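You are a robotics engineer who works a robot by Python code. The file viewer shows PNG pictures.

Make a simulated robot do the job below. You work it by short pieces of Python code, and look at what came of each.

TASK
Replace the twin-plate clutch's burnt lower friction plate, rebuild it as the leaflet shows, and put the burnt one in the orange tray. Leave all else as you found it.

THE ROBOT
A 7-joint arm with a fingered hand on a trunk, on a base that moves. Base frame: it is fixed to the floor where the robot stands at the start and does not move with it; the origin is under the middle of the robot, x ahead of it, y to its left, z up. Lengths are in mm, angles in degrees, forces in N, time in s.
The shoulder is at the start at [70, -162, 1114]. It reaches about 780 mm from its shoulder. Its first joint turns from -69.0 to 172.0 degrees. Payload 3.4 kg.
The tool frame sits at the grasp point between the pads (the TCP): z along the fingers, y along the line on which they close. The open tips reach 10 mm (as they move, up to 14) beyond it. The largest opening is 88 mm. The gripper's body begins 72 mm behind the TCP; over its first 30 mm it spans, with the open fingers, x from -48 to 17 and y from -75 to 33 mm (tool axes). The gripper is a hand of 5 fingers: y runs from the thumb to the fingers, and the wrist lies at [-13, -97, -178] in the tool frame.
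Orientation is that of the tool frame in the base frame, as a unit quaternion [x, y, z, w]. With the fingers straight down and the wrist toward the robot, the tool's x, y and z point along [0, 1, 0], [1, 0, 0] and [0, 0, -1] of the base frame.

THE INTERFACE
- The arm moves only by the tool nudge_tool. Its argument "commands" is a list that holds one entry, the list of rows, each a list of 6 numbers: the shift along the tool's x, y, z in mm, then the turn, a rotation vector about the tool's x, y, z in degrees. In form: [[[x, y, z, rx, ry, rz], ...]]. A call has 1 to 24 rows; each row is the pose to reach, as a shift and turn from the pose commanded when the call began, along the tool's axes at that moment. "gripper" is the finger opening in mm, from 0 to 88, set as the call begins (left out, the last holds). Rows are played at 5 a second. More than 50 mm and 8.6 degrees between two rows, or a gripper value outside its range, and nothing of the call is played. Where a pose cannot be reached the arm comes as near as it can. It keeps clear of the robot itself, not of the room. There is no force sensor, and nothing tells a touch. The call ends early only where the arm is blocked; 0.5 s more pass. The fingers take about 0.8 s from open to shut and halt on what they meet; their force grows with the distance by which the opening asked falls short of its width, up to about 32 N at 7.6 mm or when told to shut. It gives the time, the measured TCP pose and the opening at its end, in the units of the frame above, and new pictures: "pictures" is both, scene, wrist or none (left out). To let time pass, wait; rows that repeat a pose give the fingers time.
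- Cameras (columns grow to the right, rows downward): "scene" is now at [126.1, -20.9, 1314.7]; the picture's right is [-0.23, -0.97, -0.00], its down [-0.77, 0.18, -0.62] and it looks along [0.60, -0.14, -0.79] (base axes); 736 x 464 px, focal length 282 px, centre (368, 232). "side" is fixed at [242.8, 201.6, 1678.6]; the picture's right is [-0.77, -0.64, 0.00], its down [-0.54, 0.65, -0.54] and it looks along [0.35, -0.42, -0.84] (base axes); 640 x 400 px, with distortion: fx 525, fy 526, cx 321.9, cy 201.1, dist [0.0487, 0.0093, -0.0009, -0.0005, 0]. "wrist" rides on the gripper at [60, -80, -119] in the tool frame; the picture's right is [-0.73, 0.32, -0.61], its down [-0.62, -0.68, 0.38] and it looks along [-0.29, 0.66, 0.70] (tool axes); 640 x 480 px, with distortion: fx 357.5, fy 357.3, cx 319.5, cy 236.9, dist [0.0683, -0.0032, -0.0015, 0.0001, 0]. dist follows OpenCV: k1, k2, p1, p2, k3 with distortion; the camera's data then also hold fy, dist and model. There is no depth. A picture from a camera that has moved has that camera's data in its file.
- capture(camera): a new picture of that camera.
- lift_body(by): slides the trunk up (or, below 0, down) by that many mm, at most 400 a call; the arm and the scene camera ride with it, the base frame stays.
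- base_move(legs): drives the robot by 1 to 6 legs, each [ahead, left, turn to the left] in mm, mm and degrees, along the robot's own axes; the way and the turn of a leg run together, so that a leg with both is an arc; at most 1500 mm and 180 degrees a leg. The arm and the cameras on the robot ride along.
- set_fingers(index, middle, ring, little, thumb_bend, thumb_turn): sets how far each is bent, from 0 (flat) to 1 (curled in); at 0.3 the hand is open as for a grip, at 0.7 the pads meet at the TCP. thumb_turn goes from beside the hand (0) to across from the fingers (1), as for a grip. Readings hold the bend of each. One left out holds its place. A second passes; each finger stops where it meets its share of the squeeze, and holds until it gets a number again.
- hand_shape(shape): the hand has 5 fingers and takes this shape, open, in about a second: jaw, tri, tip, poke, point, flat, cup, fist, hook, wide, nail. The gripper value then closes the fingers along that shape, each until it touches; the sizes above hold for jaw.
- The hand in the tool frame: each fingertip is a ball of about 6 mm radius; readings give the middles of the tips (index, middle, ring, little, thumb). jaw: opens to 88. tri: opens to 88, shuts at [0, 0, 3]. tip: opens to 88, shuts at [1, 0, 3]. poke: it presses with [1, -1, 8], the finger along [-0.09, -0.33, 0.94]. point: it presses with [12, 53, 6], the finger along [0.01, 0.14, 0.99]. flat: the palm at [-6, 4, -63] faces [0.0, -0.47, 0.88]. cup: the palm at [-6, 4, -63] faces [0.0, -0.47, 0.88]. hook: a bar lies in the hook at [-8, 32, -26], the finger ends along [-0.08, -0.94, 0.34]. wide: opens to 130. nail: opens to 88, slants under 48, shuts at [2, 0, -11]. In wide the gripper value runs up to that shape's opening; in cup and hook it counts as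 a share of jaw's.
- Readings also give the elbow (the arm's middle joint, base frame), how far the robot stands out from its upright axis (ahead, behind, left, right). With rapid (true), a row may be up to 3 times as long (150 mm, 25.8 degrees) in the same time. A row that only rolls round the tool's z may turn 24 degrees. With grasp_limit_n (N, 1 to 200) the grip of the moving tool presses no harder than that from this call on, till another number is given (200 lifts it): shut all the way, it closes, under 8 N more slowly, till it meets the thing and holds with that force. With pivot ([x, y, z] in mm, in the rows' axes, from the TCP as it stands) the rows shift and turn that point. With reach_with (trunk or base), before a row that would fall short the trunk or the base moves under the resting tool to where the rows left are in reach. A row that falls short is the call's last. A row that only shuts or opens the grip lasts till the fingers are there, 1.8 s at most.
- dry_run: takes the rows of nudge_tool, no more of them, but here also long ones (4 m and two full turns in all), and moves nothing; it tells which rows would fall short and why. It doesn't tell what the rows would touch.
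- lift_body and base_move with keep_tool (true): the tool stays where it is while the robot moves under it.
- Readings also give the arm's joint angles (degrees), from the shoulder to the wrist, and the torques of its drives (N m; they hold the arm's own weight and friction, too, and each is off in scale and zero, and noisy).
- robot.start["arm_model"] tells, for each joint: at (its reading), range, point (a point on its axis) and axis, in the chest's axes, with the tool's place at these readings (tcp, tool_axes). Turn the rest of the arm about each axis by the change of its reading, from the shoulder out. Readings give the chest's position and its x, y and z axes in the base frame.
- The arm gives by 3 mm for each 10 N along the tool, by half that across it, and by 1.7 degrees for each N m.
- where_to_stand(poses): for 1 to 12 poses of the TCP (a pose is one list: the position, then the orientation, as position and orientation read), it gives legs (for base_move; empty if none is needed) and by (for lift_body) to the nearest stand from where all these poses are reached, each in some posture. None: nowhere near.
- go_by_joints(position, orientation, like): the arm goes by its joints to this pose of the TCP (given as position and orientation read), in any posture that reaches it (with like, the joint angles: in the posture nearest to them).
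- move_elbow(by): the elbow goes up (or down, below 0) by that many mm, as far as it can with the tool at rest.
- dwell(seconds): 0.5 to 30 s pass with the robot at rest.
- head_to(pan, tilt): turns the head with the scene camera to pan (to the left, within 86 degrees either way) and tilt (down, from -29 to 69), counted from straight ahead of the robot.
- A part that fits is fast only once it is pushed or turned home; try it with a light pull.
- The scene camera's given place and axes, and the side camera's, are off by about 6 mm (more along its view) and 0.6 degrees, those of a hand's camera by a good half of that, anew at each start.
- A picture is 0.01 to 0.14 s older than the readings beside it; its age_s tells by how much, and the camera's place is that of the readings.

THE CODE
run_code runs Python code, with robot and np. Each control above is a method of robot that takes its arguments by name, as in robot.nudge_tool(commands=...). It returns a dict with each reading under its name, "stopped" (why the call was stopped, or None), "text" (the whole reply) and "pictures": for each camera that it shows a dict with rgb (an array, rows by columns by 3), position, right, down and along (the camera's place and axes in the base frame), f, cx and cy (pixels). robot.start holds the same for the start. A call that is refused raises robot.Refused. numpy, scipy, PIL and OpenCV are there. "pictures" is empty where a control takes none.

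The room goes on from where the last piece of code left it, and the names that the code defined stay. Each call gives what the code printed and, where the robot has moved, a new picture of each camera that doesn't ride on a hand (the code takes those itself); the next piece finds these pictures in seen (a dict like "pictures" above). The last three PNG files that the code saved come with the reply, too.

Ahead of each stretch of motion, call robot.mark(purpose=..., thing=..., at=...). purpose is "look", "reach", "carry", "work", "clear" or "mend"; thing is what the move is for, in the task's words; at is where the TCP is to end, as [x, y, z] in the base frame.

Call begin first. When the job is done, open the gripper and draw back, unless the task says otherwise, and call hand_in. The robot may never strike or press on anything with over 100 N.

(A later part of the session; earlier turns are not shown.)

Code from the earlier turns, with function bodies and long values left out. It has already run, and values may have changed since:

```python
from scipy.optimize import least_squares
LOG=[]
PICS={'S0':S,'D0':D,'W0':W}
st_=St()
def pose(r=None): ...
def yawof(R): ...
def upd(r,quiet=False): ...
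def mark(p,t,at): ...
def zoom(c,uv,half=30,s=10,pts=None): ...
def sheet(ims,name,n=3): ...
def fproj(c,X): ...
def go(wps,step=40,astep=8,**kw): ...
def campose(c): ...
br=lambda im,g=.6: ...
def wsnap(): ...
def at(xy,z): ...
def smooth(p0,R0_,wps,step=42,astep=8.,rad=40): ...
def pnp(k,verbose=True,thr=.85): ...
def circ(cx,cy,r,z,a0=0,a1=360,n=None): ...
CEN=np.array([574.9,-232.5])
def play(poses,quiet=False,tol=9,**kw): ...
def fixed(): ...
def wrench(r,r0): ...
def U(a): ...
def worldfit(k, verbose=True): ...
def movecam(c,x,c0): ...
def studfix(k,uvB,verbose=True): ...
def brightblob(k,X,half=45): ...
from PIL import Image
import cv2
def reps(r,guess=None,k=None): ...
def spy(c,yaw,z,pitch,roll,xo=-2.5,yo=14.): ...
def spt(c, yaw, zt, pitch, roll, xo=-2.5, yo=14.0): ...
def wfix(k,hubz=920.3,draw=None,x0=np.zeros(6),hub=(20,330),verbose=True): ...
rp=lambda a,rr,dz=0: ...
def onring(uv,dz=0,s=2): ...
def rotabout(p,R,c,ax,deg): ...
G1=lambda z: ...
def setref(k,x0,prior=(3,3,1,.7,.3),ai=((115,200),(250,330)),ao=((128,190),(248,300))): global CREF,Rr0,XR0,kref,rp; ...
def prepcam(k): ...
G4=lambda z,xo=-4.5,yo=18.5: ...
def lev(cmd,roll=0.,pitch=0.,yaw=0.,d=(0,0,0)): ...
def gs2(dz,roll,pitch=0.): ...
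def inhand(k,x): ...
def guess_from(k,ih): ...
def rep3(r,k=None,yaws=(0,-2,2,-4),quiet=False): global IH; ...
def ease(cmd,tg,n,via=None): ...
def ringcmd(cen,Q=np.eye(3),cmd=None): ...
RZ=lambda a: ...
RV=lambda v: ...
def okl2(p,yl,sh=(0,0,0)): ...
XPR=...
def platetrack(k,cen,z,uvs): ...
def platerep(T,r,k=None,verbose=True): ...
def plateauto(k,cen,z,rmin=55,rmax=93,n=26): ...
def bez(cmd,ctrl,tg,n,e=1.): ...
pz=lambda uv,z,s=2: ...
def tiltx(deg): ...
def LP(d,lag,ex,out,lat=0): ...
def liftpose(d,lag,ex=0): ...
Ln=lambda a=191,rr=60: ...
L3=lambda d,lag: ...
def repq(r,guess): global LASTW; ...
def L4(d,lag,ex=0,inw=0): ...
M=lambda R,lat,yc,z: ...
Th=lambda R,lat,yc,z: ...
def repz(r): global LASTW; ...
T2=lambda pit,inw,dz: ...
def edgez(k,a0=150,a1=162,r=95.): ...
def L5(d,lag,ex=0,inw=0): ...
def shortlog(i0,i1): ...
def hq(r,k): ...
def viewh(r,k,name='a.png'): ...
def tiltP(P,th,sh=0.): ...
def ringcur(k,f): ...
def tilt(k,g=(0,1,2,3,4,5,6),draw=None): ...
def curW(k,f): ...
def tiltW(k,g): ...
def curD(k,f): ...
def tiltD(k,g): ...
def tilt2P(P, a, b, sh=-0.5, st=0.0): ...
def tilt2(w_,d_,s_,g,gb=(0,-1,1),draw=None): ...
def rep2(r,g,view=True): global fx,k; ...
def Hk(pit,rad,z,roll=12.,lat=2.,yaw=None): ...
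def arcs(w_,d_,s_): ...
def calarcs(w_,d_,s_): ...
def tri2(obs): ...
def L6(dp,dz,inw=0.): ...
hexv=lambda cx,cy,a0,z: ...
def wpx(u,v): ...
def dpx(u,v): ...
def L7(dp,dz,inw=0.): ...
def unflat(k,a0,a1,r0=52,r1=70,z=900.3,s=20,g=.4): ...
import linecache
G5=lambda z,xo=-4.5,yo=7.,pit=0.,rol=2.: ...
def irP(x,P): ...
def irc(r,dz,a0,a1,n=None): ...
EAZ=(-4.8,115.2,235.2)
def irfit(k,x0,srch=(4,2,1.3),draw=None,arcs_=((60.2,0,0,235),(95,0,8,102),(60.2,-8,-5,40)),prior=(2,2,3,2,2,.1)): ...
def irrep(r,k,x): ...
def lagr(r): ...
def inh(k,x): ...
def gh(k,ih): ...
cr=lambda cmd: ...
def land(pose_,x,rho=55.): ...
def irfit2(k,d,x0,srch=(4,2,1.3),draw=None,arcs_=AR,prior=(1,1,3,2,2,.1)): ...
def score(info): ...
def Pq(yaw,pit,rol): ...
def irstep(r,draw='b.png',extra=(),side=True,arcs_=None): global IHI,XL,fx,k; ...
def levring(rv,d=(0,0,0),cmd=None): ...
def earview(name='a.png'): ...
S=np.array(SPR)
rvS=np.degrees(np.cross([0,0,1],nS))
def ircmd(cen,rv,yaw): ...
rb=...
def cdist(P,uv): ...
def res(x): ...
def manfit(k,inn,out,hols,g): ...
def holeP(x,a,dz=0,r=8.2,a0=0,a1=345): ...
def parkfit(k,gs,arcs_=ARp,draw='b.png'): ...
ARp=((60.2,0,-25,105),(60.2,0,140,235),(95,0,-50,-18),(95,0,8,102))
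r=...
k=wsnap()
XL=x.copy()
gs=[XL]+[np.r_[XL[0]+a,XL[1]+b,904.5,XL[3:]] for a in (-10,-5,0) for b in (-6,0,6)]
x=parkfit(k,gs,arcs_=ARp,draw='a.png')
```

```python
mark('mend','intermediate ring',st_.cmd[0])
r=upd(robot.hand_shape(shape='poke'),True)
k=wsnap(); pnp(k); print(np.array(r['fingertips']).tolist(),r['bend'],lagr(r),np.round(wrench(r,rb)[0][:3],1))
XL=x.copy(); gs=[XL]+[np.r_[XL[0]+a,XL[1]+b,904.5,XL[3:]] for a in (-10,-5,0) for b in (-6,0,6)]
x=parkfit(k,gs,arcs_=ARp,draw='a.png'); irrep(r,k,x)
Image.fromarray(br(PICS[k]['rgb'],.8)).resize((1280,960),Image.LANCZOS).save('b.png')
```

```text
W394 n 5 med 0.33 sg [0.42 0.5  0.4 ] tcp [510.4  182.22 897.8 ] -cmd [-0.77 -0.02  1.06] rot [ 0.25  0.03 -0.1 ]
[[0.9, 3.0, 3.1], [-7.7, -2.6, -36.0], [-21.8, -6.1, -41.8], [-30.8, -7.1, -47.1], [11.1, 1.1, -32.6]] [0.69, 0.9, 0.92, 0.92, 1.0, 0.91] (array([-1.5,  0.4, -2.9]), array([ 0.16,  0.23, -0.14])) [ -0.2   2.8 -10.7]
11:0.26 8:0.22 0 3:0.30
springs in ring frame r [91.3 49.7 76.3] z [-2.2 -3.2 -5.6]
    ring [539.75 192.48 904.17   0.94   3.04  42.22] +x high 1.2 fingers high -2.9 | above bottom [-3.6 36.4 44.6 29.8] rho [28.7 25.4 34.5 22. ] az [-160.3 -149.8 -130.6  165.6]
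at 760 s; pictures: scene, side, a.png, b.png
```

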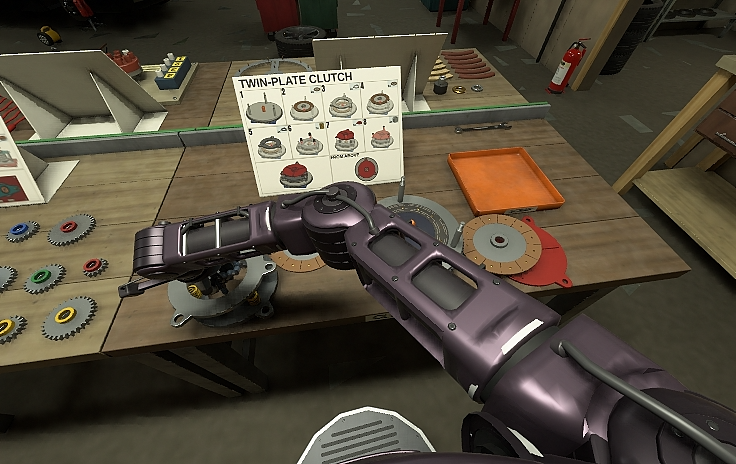

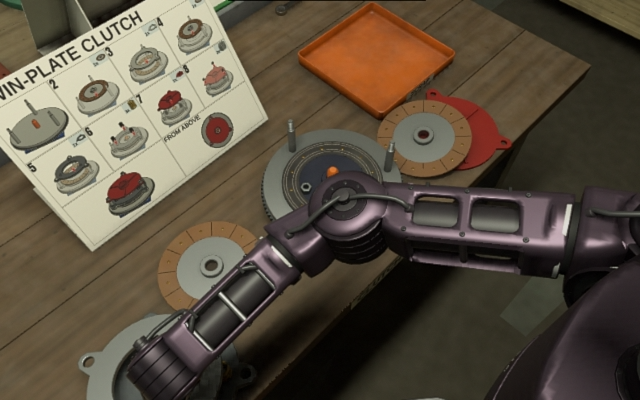

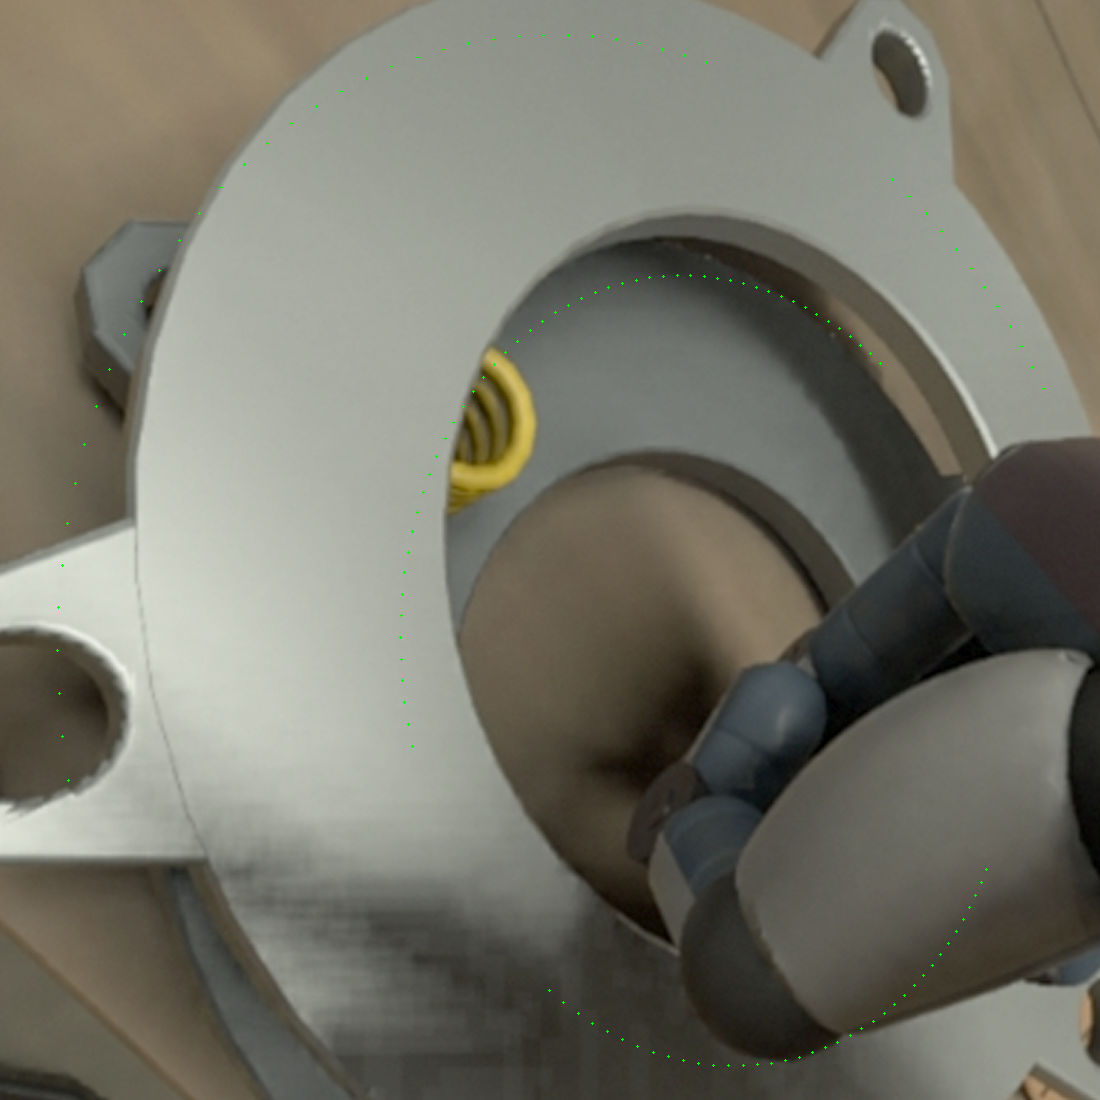

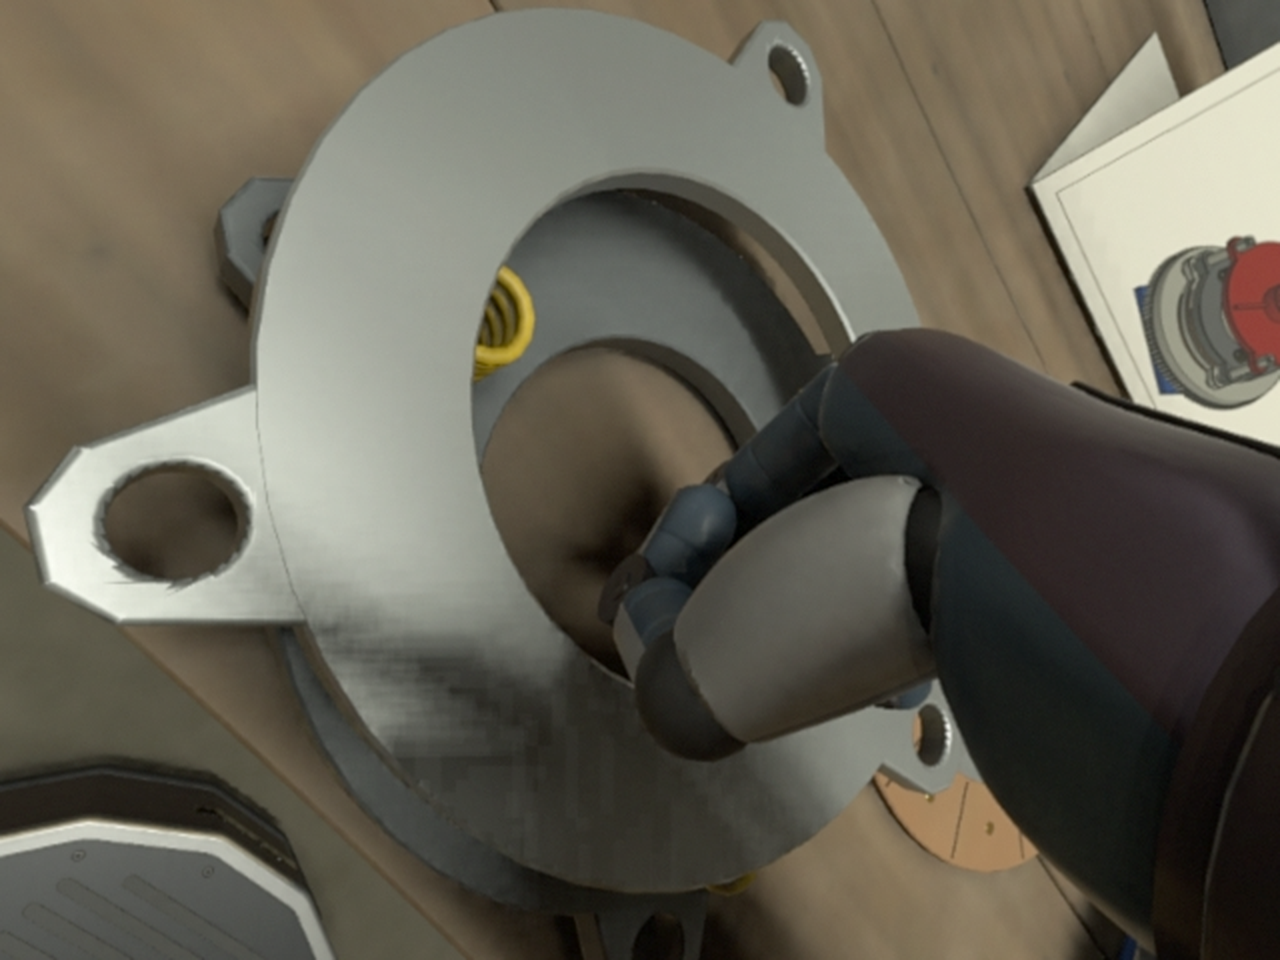

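```python
inn=[(640,168),(580,183),(525,228),(490,300),(473,380),(480,470),(505,555),(555,625),(615,672),(720,185),(790,240),(845,320)]
out=[(730,62),(650,25),(555,8),(450,30),(360,95),(295,190),(262,300),(258,380),(330,680),(400,775),(490,850),(600,888),(720,885),(810,838),(870,775),(830,158),(880,235),(915,310)]
hol=[([(772,48),(790,46),(808,75),(806,100),(792,104),(773,80)],-4.8),([(180,461),(230,478),(251,520),(235,565),(170,586),(115,565),(97,520),(125,475)],115.2),([(930,705),(948,725),(945,757),(928,765),(913,740)],235.2)]
x,e=manfit(k,inn,out,hol,np.array([545,195,905,0,4,28.])); print(np.round(x,1),e)
ARq=((60.2,0,-40,190),(95,0,-45,-18),(95,0,8,102),(95,0,130,222))
x,info=irfit2(k,None,x,srch=(2.5,1.3),arcs_=ARq,prior=(2,2,3,2,2,.1)); print(info); irrep(r,k,x); XL=x.copy()
S2=S-[0,0,3.]
L=(S2-x[:3])@RV([x[3],x[4],0]); print('springs in ring frame r',np.round(np.hypot(L[:,0],L[:,1]),1),'az',np.round(np.degrees(np.arctan2(L[:,1],L[:,0]))),'z',np.round(L[:,2],1))
fx=fixed(); pnp(fx[1],False); d=fx[1]; s_=fx[0]; ims=[]
for kk,h,zf in ((s_,66,14),(k,235,4)):
    cc=PICS[kk]; P=np.vstack([circ(s[0],s[1],10,s[2],0,345,24) for s in S2]+[irP(x,circ(0,0,60.2,0,0,355,72)),irP(x,circ(0,0,95,0,0,355,72))]); u=np.minimum(fproj(cc,XL[None,:3])[0],np.array(cc['rgb'].shape[1::-1])-h).clip(h,1000)
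    ims.append(cv2.resize(br(zoom(cc,u,h,zf,pts=fproj(cc,P)),.6),(950,950),interpolation=cv2.INTER_AREA))
sheet(ims,'a.png',2)
```

```text
[551.8 196.6 905.    0.6   4.2  31.2] 0.6492409698085131
74:0.24 10:0.29 26:0.36 33:0.19
    ring [551.93 196.67 904.19   0.17   3.86  31.21] +x high 0.6 fingers high -3.8 | above bottom [-4.9 35.1 43.1 28.8] rho [41.3 38.7 46.7 33.8] az [-160.6 -153.3 -138.6  178.3]
springs in ring frame r [101.8  53.3  69.2] az [-129.  133.  -40.] z [-7.8 -6.7 -9. ]
at 760 s; pictures: a.png
```

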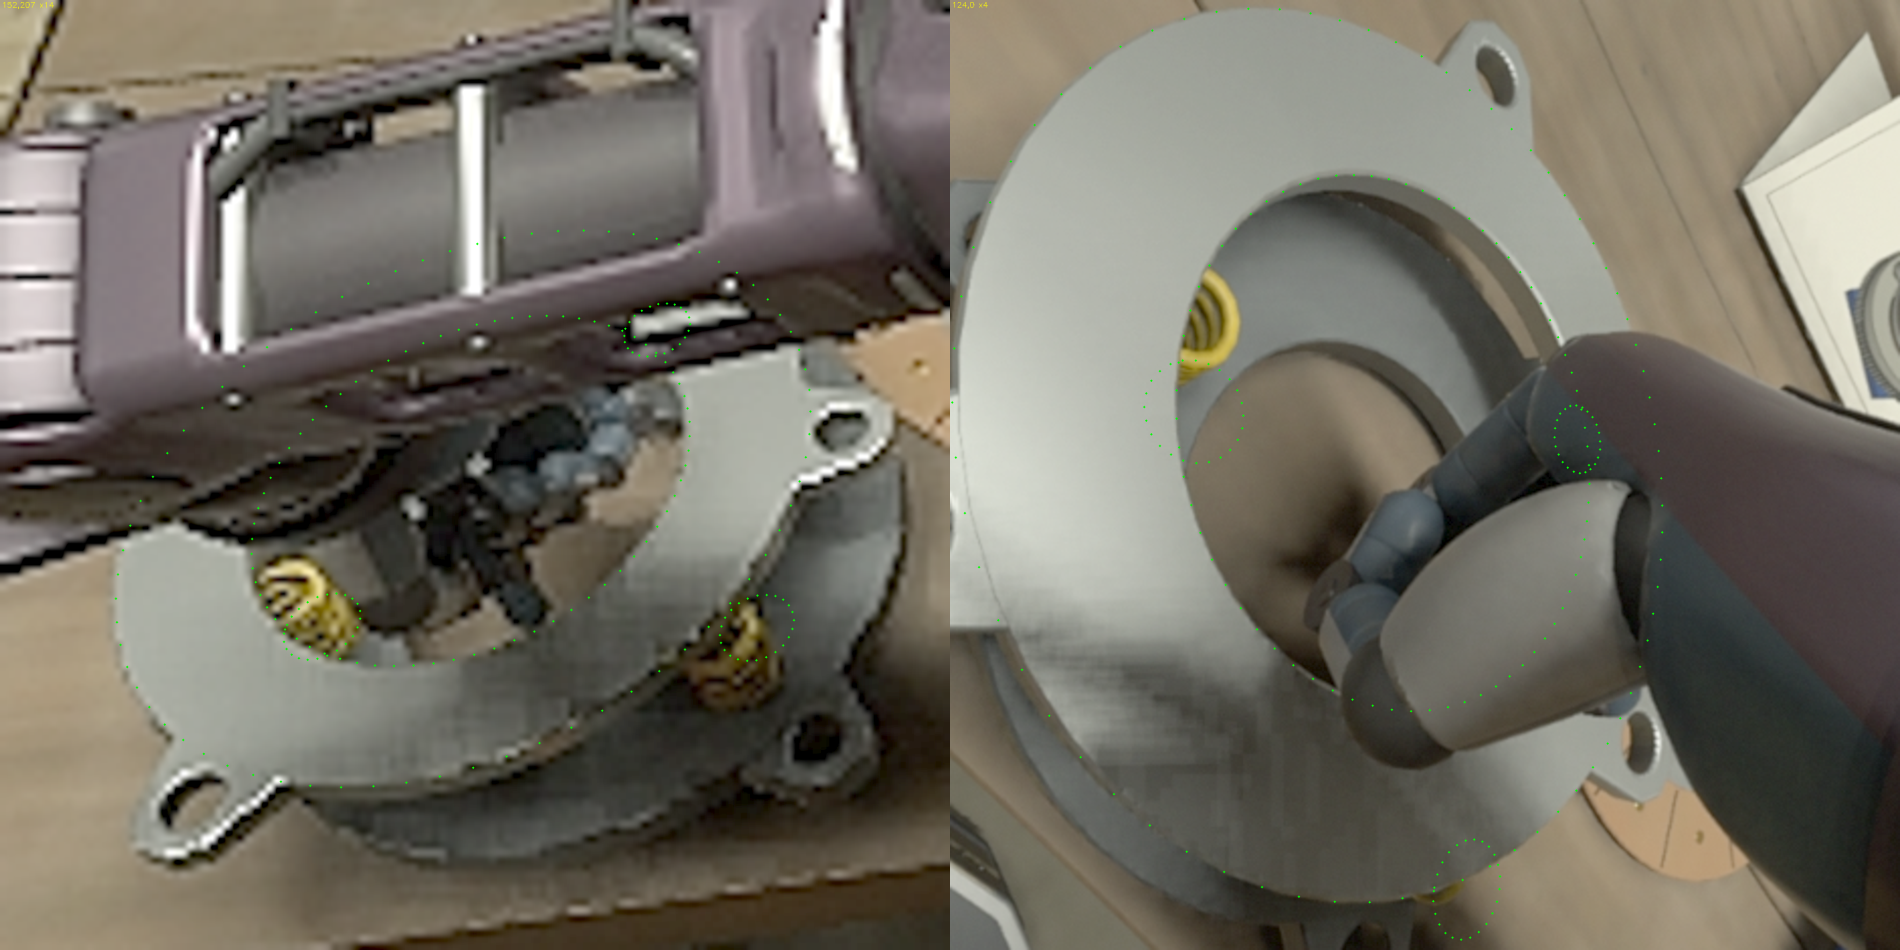

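```python
def prfit(obs,g,prior=(30,30,1.5,.7,.7,30)):
    """obs: list of (key, scale-free px array, local 3D polyline)"""
    def cd(c,P,uv):
        q=fproj(c,P); a=q[:-1]; d=q[1:]-a; w=uv[:,None]-a[None]; t=np.clip((w*d).sum(2)/((d*d).sum(1)+1e-9),0,1); return np.linalg.norm(w-t[...,None]*d,axis=2).min(1)
    def res(x): return np.r_[np.concatenate([cd(PICS[kk],irP(x,P),np.array(uv,float)) for kk,uv,P in obs]),(x-g)/np.array(prior)]
    o=least_squares(res,g,loss='soft_l1',x_scale=1.); return o.x,np.round(o.fun[:-6],1)
h2=lambda L:np.array(L)/2-.25
s9=lambda L:(np.array(L)+.5)*132/950+[152,207]-.5
hole=lambda a,r=8.2:circ(*(105*U(a))[:2],r,0,0,360,30)
obs=[(k,h2([(610,338),(560,350),(510,395),(485,450),(670,350),(720,390),(755,432)]),circ(0,0,52.3,0,0,360,120)),
     (k,h2([(660,200),(700,225),(760,285),(808,365),(283,650),(328,745),(400,828),(500,898)]),circ(0,0,94.7,0,0,360,160)),
     (k,h2([(660,913),(680,935),(640,935)]),hole(235.2)),
     (s_,s9([(817,715),(842,735),(815,765),(792,745)]),hole(235.2))]
g=np.array([540,185,866.5,1.2,4.2,-12.]); XP2,e=prfit(obs,g); print(np.round(XP2,1),e,'was',XPR)
Sl=np.array([np.r_[(70.4*U(a))[:2],30.5] for a in (235.2,115.2,-4.8)])
print('old springs from model',np.round(irP(np.r_[XPR,-8.],Sl),1),np.round(S2,1))
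Sn=irP(XP2,Sl); print('new springs',np.round(Sn,1))
L=(Sn-XL[:3])@RV([XL[3],XL[4],0]); print('springs in ring frame r',np.round(np.hypot(L[:,0],L[:,1]),1),'az',np.round(np.degrees(np.arctan2(L[:,1],L[:,0]))),'z',np.round(L[:,2],1))
ims=[]
for kk,h,zf in ((s_,66,14),(k,235,4)):
    cc=PICS[kk]; P=np.vstack([circ(s[0],s[1],10,s[2],0,345,24) for s in Sn]+[irP(XP2,circ(0,0,52,0,0,355,72)),irP(XP2,circ(0,0,95,0,0,355,72))]+[irP(XP2,hole(a)) for a in EAZ]); u=np.minimum(fproj(cc,XL[None,:3])[0],np.array(cc['rgb'].shape[1::-1])-h).clip(h,1000)
    ims.append(cv2.resize(br(zoom(cc,u,h,zf,pts=fproj(cc,P)),.6),(950,950),interpolation=cv2.INTER_AREA))
sheet(ims,'a.png',2)
```

```text
[542.7 178.5 867.2   1.    5.6 -13.9] [1.  0.2 0.6 0.3 1.2 2.2 0.5 3.6 2.6 0.1 2.5 1.7 1.1 4.1 0.4 2.  0.5 2.8 0.4 0.4 0.2 0.9] was [533.69 173.35 866.51   1.64   4.23]
old springs from model [[488.2 120.8 899. ]
 [515.2 239.7 900.4]
 [604.4 157.  891.4]] [[487.6 117.6 900.5]
 [515.4 235.9 900. ]
 [603.9 151.9 891.5]]
new springs [[493.  131.4 901.8]
 [532.  247.  900.1]
 [612.  155.4 890.6]]
springs in ring frame r [87.7 54.  73.5] az [-132.  111.  -34.] z [-6.1 -5.5 -9.4]
at 760 s; pictures: a.png
```

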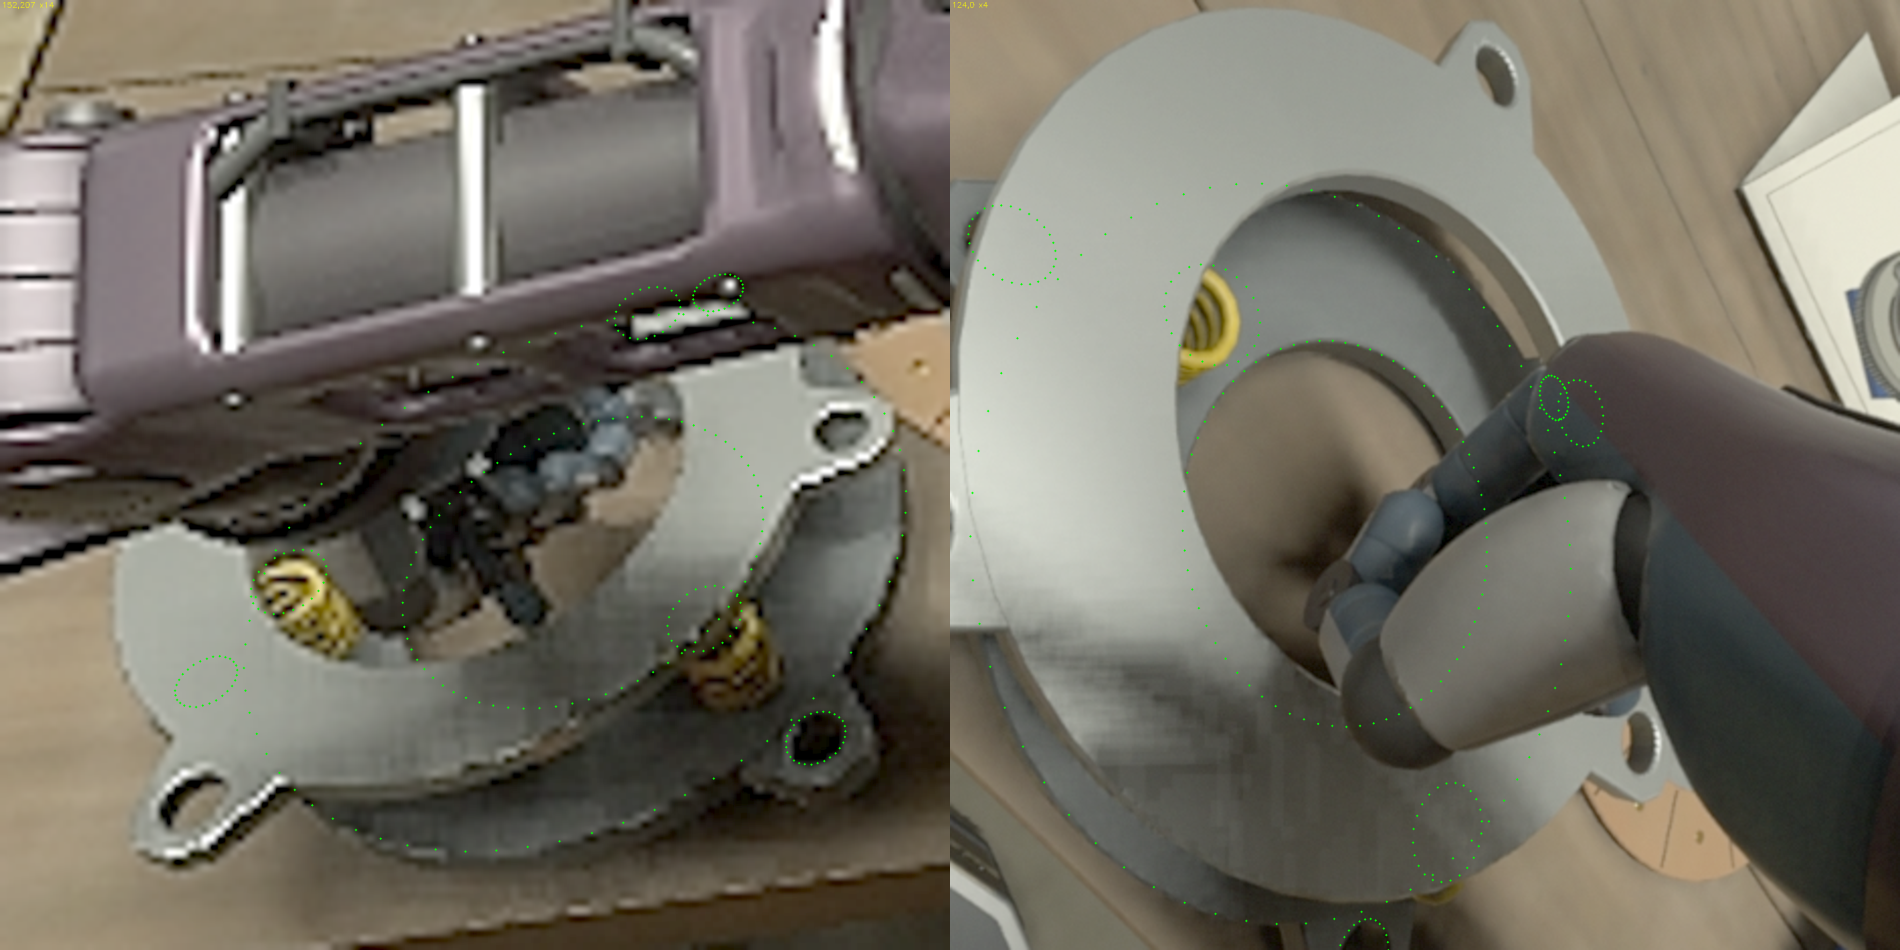

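```python
p,R=campose(PICS[k]); tip=R@np.array(st_.r['fingertips'][0])+p; off=st_.cmd[0]-tip; off[2]-=0; u=U(250); c0=XL[:3]
print(np.round(tip,1))
A=at(c0+50*u,900.3); B=at(c0+(54.5+18.5)*u,900.8)
mark('mend','intermediate ring',B+off)
ps=smooth(*st_.cmd,[(A+off,st_.cmd[1],12),(B+off,st_.cmd[1],4.)],12)
r=play(ps,quiet=True,tol=10)
k=wsnap(); pnp(k); print(np.array(r['fingertips'])[0].tolist(),lagr(r))
gs=[np.r_[XL[:2]+s*u[:2]+t*U(340)[:2],904.7,XL[3:]] for s in (12,18,22) for t in (-5,0,5)]
S=Sn.copy(); x=parkfit(k,gs,arcs_=ARq,draw='a.png'); irrep(r,k,x)
Image.fromarray(br(PICS[k]['rgb'],.8)).resize((1280,960),Image.LANCZOS).save('b.png')
```

```text
[512.2 183.  893.9]
W395 n 7 med 0.15 sg [0.54 0.52 0.59] tcp [525.27 129.62 906.36] -cmd [-0.61  2.25  2.68] rot [ 0.35  0.13 -0.09]
[2.2, 1.3, 3.2] (array([-3.9,  1.7, -4.6]), array([0.09, 0.51, 0.15]))
83:0.17 10:0.24 0 10:0.53
springs in ring frame r [74.8 66.8 69.7] z [-4.1 -5.2 -9. ]
    ring [548.19 182.03 903.53   0.78   3.17  31.21] +x high 1.1 fingers high -3.1 | above bottom [ 6.6 49.4 57.9 42.8] rho [55.5 57.  69.1 44.9] az [-114.3 -106.  -102.8 -113. ]
at 763 s; pictures: scene, side, a.png, b.png
```

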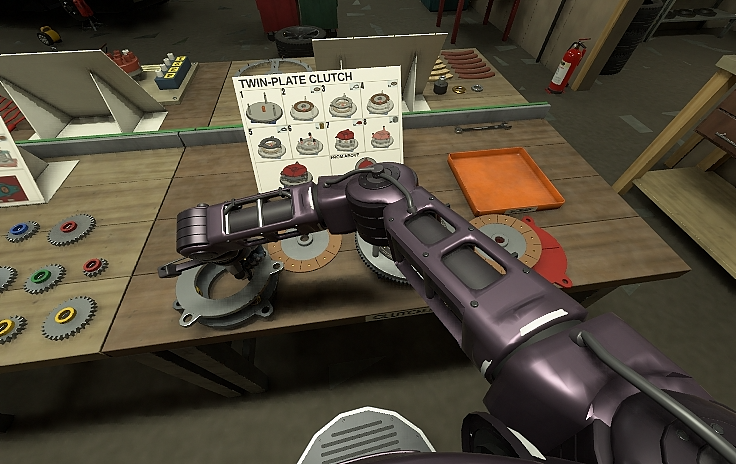

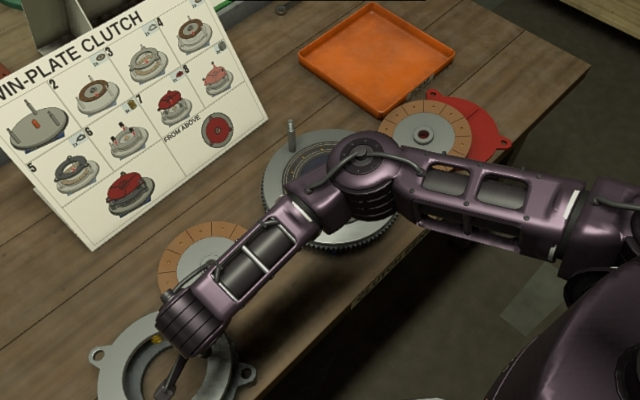

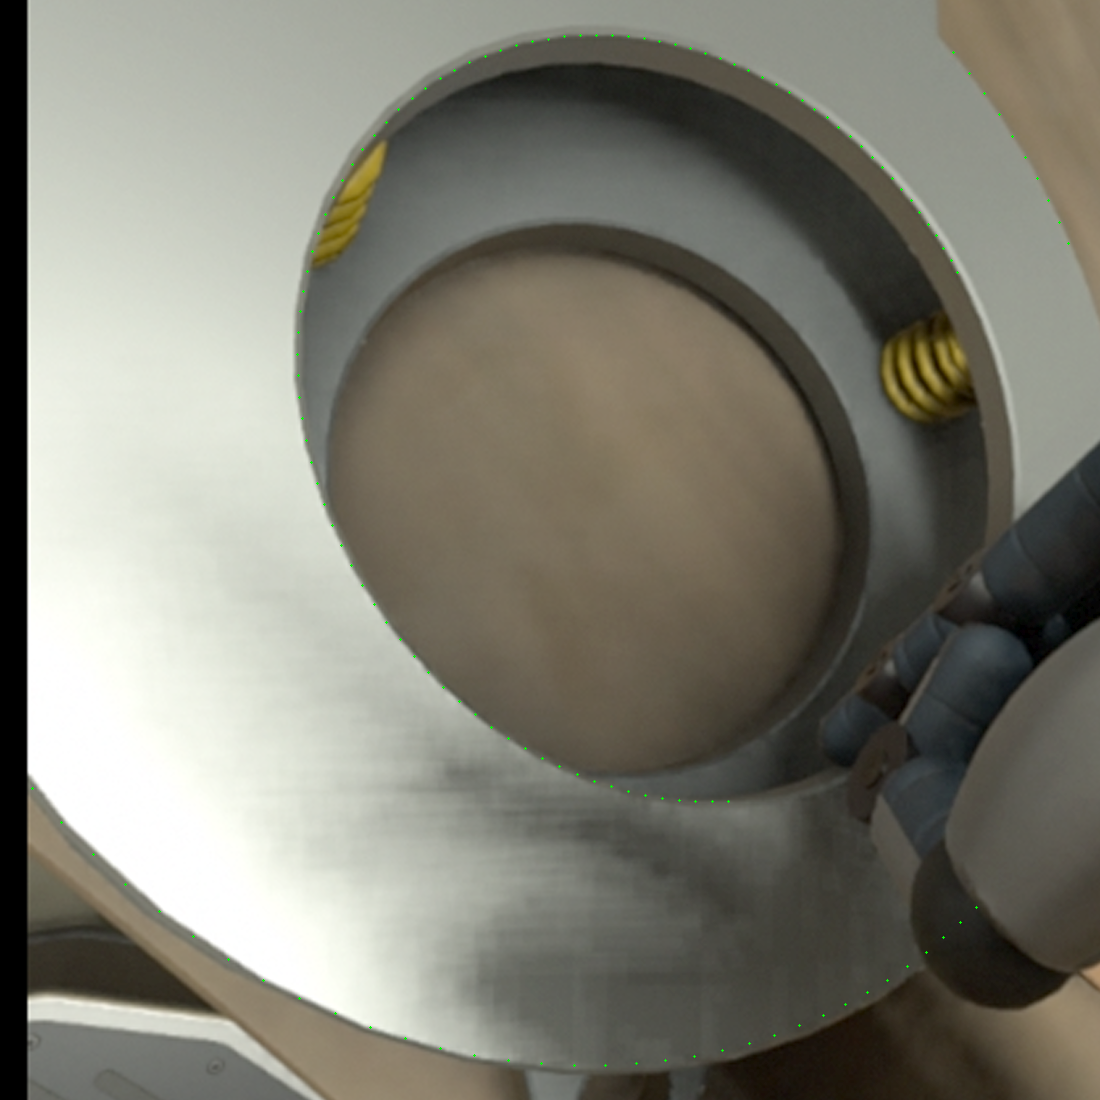

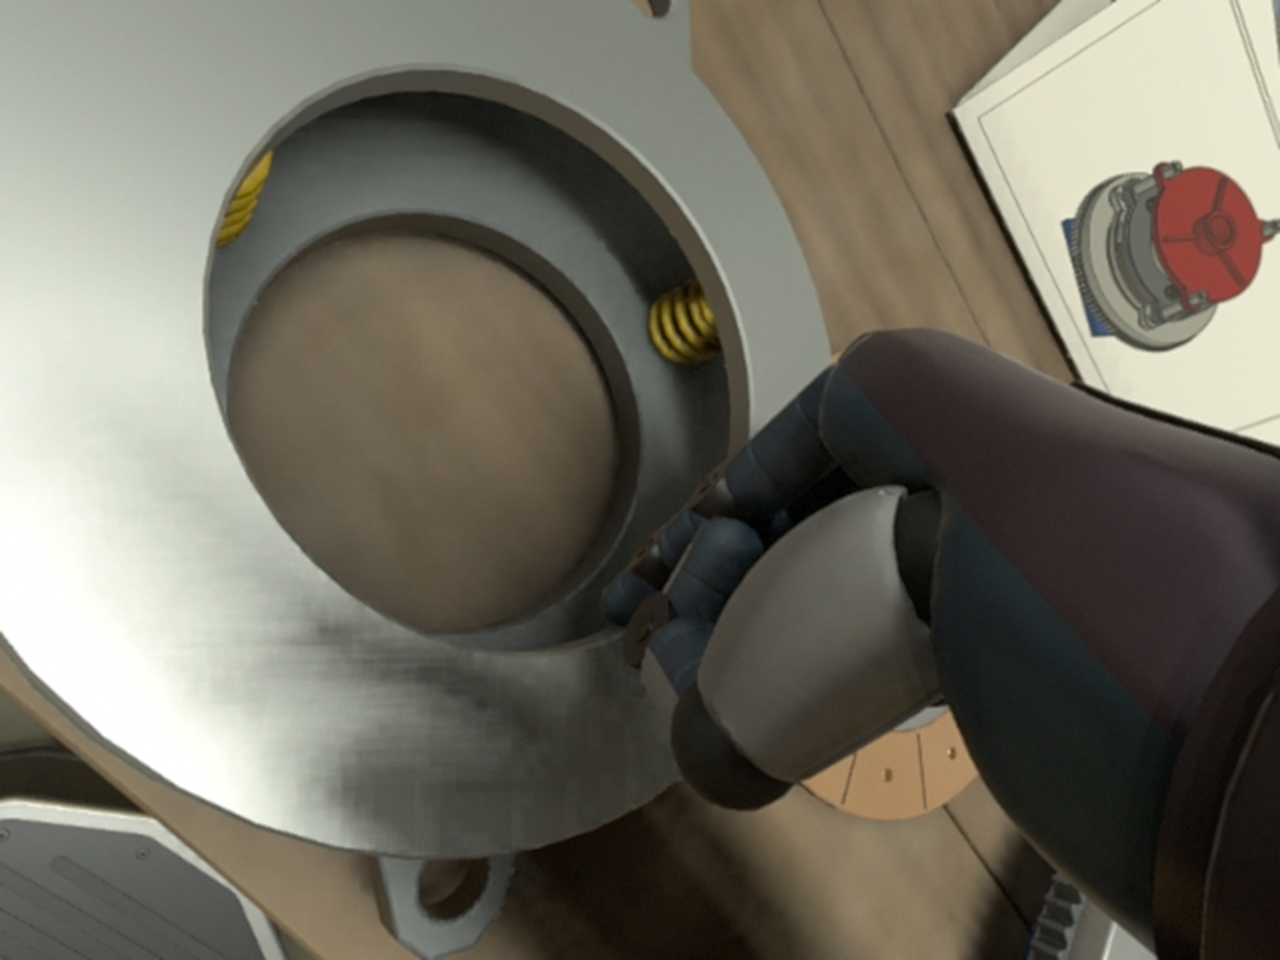

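```python
XIRP=x.copy()
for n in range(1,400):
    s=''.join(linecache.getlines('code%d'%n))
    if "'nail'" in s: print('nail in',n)
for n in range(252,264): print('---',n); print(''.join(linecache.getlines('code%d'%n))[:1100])
```

```text
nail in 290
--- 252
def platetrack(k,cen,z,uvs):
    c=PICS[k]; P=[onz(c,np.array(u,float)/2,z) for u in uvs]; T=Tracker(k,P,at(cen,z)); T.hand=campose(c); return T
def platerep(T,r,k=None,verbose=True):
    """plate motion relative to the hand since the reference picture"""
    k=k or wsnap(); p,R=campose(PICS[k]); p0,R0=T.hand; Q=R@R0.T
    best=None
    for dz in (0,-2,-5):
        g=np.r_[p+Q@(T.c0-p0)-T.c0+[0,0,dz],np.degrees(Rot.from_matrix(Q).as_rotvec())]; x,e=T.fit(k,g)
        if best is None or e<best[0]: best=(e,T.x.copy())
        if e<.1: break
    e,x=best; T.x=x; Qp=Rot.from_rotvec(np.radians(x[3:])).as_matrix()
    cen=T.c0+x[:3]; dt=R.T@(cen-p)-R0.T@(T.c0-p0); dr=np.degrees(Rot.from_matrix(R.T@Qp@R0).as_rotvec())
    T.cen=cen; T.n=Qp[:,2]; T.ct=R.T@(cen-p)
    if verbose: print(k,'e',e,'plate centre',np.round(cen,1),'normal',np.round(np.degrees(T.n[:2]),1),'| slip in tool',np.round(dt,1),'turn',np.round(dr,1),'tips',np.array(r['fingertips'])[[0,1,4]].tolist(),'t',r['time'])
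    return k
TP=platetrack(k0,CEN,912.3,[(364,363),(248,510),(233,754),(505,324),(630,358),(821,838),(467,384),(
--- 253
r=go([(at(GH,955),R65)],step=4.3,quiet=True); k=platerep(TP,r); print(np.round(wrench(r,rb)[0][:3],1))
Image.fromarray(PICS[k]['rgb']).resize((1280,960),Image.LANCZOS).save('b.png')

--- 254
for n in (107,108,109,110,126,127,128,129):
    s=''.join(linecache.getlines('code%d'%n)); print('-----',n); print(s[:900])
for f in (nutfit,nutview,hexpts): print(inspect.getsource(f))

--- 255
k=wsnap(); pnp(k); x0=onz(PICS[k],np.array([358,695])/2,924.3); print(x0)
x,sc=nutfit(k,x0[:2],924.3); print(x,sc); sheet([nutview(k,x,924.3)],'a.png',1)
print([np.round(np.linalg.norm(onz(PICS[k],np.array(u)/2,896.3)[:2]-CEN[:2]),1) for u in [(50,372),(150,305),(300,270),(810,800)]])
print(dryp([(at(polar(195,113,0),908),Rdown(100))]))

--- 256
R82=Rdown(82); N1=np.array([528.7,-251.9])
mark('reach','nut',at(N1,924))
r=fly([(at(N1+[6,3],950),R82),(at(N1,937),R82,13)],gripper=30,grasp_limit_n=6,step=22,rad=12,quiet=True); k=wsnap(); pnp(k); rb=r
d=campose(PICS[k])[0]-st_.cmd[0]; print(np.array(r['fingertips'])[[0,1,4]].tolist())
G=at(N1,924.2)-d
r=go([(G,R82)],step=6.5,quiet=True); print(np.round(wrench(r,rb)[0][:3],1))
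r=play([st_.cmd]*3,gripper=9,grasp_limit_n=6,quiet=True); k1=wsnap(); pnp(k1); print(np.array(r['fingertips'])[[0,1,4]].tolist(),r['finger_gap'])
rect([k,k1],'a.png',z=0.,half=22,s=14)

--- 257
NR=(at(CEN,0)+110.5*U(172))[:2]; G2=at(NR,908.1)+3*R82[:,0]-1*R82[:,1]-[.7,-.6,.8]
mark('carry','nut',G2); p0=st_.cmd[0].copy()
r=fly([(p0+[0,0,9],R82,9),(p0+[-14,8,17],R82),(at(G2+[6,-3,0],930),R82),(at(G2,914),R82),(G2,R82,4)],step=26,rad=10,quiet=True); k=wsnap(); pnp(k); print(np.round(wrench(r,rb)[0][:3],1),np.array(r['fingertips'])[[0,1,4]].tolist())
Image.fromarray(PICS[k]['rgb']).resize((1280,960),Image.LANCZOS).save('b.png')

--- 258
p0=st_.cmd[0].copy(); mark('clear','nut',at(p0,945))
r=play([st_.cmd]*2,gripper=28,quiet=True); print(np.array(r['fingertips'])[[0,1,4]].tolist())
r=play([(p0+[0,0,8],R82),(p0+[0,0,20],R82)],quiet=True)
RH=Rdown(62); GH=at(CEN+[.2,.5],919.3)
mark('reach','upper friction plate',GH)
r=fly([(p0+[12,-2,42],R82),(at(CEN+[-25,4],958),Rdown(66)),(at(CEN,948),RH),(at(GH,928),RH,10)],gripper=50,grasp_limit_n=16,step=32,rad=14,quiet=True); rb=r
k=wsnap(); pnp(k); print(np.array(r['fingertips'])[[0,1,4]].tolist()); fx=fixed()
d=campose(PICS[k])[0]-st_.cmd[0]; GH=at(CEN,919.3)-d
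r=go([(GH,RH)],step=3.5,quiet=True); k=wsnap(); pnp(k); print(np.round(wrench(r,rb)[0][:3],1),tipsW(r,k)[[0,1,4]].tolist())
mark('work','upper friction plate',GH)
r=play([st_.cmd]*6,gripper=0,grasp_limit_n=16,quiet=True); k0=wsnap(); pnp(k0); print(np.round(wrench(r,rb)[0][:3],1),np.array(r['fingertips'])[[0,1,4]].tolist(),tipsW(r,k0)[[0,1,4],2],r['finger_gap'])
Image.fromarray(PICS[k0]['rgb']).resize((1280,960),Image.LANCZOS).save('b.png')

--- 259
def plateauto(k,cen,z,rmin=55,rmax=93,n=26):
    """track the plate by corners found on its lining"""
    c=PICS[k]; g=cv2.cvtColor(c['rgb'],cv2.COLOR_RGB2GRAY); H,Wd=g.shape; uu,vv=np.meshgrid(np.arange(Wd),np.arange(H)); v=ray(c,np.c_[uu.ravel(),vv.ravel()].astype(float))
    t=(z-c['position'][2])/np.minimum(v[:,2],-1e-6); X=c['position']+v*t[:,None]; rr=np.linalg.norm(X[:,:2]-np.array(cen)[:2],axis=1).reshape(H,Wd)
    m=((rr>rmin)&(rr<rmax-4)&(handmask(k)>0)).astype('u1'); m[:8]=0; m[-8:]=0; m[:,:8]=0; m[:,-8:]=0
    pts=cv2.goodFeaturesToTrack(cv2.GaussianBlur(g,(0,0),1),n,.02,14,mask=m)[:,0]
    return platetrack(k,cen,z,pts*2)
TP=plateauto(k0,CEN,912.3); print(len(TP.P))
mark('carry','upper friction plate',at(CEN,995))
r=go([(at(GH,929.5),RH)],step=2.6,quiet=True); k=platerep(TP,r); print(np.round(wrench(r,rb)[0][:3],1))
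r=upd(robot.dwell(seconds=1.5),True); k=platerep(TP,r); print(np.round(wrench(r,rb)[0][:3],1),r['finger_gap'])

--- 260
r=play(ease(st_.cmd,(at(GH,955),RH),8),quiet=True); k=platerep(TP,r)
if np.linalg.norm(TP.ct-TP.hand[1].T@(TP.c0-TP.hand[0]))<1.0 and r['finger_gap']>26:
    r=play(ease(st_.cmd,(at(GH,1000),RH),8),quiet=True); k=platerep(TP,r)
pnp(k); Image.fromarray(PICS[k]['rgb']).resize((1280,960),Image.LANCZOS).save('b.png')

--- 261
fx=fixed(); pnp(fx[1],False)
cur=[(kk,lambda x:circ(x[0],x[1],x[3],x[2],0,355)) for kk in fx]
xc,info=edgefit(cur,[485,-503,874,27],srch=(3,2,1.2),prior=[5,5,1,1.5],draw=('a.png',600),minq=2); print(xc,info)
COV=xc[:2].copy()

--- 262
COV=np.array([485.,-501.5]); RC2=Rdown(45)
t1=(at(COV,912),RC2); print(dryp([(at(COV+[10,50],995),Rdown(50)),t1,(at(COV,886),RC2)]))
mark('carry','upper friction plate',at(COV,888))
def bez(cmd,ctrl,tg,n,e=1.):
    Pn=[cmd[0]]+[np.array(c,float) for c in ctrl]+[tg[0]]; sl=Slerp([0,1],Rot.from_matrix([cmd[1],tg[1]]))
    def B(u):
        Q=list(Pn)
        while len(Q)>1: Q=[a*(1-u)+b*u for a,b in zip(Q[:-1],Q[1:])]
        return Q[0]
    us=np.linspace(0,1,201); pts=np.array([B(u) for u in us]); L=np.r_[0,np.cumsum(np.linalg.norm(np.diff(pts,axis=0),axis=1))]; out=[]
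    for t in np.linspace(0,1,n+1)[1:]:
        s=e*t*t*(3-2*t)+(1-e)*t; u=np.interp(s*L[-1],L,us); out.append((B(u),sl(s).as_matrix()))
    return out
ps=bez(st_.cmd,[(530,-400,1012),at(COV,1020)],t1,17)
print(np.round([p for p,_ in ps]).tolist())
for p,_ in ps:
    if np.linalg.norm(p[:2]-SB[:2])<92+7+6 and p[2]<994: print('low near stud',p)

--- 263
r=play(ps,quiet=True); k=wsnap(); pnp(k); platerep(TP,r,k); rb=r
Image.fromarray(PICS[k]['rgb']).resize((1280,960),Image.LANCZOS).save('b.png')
at 763 s; pictures: none, as the robot has not moved
```

```python
for i,L in enumerate(LOG):
    if 519<L['time']<585 and np.linalg.norm(np.array(L['position'][:2])-CEN[:2])<330:
        p,R=pose(L); print(i,round(L['time'],1),L['shape'],np.round(p,1),round(yawof(R)),L['finger_gap'],np.array(L['fingertips'])[[0,1,4]].tolist())
```

```text
352 525.1 tri [ 574.  -231.6  945.1] 65 58.9 [[7.1, 32.6, 3.3], [-7.2, 33.6, 4.8], [-0.3, -34.6, 3.1]]
353 526.2 tri [ 573.5 -231.5  927.4] 65 49.8 [[6.6, 31.0, 3.8], [-6.7, 31.7, 2.4], [0.5, -30.8, 2.9]]
354 527.1 tri [ 575.1 -231.8  922.9] 65 49.1 [[7.2, 30.1, 2.9], [-6.7, 31.7, 2.4], [-0.7, -32.3, 2.1]]
355 528.1 tri [ 575.1 -231.8  923. ] 65 37.7 [[8.3, 24.1, 3.9], [-6.4, 21.4, 2.9], [-0.1, -26.7, 2.7]]
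356 529.5 tri [ 575.5 -232.3  932.8] 65 31.0 [[8.3, 21.8, 4.6], [-6.7, 21.4, 2.5], [-0.2, -23.2, 1.8]]
357 531.0 tri [ 574.2 -232.4  954.2] 65 0.1 [[7.6, 5.5, 3.9], [-8.6, 5.5, 3.6], [-0.5, -6.9, 3.1]]
358 532.4 tri [ 529.2 -251.5  937.5] 82 28.6 [[6.6, 21.3, 2.8], [-6.0, 21.3, 4.0], [-0.3, -21.6, 3.7]]
359 533.3 tri [ 527.7 -250.9  923.3] 82 28.7 [[6.6, 21.3, 2.8], [-6.0, 21.3, 4.0], [-0.3, -21.6, 3.7]]
360 534.8 tri [ 527.6 -250.7  923. ] 82 12.7 [[6.4, 8.1, 3.7], [-6.7, 13.2, 1.5], [-0.5, -13.4, 1.6]]
361 536.7 tri [ 460.5 -216.5  907.8] 82 10.4 [[7.5, 7.3, 3.5], [-7.6, 11.9, 2.6], [-0.5, -13.7, 3.2]]
362 538.3 tri [ 460.5 -216.6  907.9] 82 26.7 [[8.9, 19.7, 4.0], [-6.9, 19.5, 2.4], [0.3, -20.2, 3.0]]
363 539.4 tri [ 461.4 -216.2  927.6] 82 26.7 [[8.9, 19.7, 4.0], [-6.9, 19.5, 2.4], [0.3, -20.2, 3.0]]
364 541.4 tri [ 576.4 -231.3  928.4] 62 50.2 [[8.1, 31.2, 1.9], [-7.4, 31.7, 2.7], [0.5, -31.7, 2.4]]
365 542.3 tri [ 575.6 -230.4  922.7] 62 50.2 [[8.1, 31.2, 1.9], [-7.4, 31.7, 2.7], [0.3, -31.1, 2.9]]
366 544.0 tri [ 574.3 -232.6  924.2] 62 32.9 [[7.6, 24.9, 4.4], [-7.5, 23.2, 3.2], [-0.4, -25.0, 3.5]]
367 545.6 tri [ 574.7 -231.8  926.9] 62 30.4 [[7.4, 22.0, 3.7], [-8.2, 21.8, 3.9], [-0.2, -22.0, 3.3]]
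368 547.1 tri [ 574.7 -231.8  926.9] 62 30.0 [[7.4, 22.0, 3.7], [-8.2, 21.8, 3.9], [-0.2, -22.0, 3.3]]
369 549.1 tri [ 575.4 -233.5  954.7] 62 29.9 [[7.4, 22.0, 3.7], [-8.2, 21.8, 3.9], [0.2, -22.1, 3.0]]
370 551.1 tri [ 575.5 -232.3  999.6] 62 29.9 [[7.4, 22.0, 3.7], [-8.2, 21.8, 3.9], [0.2, -22.1, 3.0]]
371 555.0 tri [ 485.4 -500.5  911.4] 45 0.0 [[7.3, 4.7, 3.2], [-8.8, 1.3, 2.0], [0.1, 1.5, 0.6]]
372 556.4 tri [ 480.6 -498.2  928.9] 45 23.6 [[7.6, 18.9, 4.7], [-8.2, 19.6, 3.1], [-0.4, -19.3, 2.8]]
373 557.3 tip [ 480.8 -498.2  928.8] 45 80.2 [[-0.3, 46.6, 2.3], [-5.5, -3.5, -36.0], [-0.1, -49.8, 1.7]]
374 560.2 tip [ 464.5 -217.7  924.9] 82 27.8 [[0.4, 20.0, 2.8], [-7.2, -3.3, -40.0], [0.4, -20.6, 3.4]]
375 561.2 tip [ 464.5 -217.9  909.7] 71 27.8 [[0.4, 20.0, 2.8], [-7.2, -3.3, -40.0], [0.4, -20.6, 3.4]]
376 562.6 tip [ 464.2 -217.9  909.9] 71 11.5 [[0.6, 13.0, 4.0], [-7.2, -3.3, -40.0], [0.2, -12.6, 3.2]]
377 564.1 tip [ 534.3 -232.   922.6] 88 10.0 [[0.0, 12.7, 3.6], [-7.2, -3.3, -40.0], [0.2, -12.6, 3.2]]
378 565.5 tip [ 534.4 -231.   913.1] 88 10.1 [[0.9, 12.6, 3.9], [-7.2, -3.3, -40.0], [0.2, -12.6, 3.2]]
379 566.6 tip [ 534.4 -231.5  912.4] 88 26.0 [[-0.5, 19.0, 3.2], [-7.2, -3.3, -40.0], [-0.2, -20.1, 2.8]]
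380 567.4 tip [ 535.2 -231.7  932.1] 88 26.6 [[-0.5, 19.0, 3.2], [-7.2, -3.3, -40.0], [0.7, -20.5, 2.0]]
381 569.5 tip [ 515.2 -247.4  934.2] 28 26.6 [[-0.5, 19.0, 3.2], [-7.2, -3.3, -40.0], [0.7, -20.5, 2.0]]
382 570.8 fingers [ 515.2 -247.4  934.4] 28 86.2 [[7.1, 49.9, 1.2], [-7.2, -3.3, -40.0], [-0.9, -49.7, 0.5]]
383 571.8 fingers [ 516.2 -250.3  917.7] 28 103.7 [[7.7, 66.9, -7.3], [-7.2, -3.3, -40.0], [-0.1, -51.7, 1.3]]
384 572.8 fingers [ 516.2 -250.2  917.8] 28 103.9 [[7.7, 66.9, -7.3], [-7.2, -3.3, -40.0], [-0.1, -51.7, 1.3]]
385 574.1 fingers [ 516.2 -250.2  917.8] 28 103.9 [[7.3, 68.2, -7.8], [-7.2, -3.3, -40.0], [-0.1, -51.7, 1.3]]
386 574.9 fingers [ 514.9 -248.9  915.5] 28 113.7 [[9.5, 76.0, -15.7], [-7.2, -3.3, -40.0], [-0.1, -51.7, 1.3]]
387 576.0 fingers [ 514.5 -249.6  901.4] 28 118.4 [[9.7, 80.5, -20.3], [-7.2, -3.3, -40.0], [-0.1, -51.7, 1.3]]
388 577.1 fingers [ 503.8 -254.1  905.5] 29 118.9 [[10.0, 81.1, -21.7], [-7.2, -3.3, -40.0], [-0.1, -51.7, 1.3]]
389 578.4 fingers [ 496.3 -257.2  907.7] 29 83.6 [[10.0, 81.1, -21.7], [-7.2, -3.3, -40.0], [1.2, -15.4, 4.0]]
390 579.7 fingers [ 493.4 -259.1  909.3] 29 79.0 [[10.5, 80.2, -20.9], [-7.2, -3.3, -40.0], [2.1, -10.4, 2.5]]
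391 580.9 fingers [ 494.5 -257.6  917.2] 28 43.0 [[10.5, 80.2, -20.9], [-7.2, -3.3, -40.0], [11.5, 23.0, -17.2]]
392 581.7 fingers [ 513.4 -250.1  923.1] 28 42.8 [[10.5, 80.2, -20.9], [-7.2, -3.3, -40.0], [11.5, 23.0, -17.2]]
393 583.0 fingers [ 513.  -249.9  923.6] 28 117.8 [[10.5, 80.2, -20.9], [-7.2, -3.3, -40.0], [-0.3, -49.4, 1.4]]
394 583.9 fingers [ 515.4 -248.7  916.1] 28 117.8 [[10.5, 80.2, -20.9], [-7.2, -3.3, -40.0], [-0.3, -49.4, 1.4]]
at 763 s; pictures: none, as the robot has not moved
```

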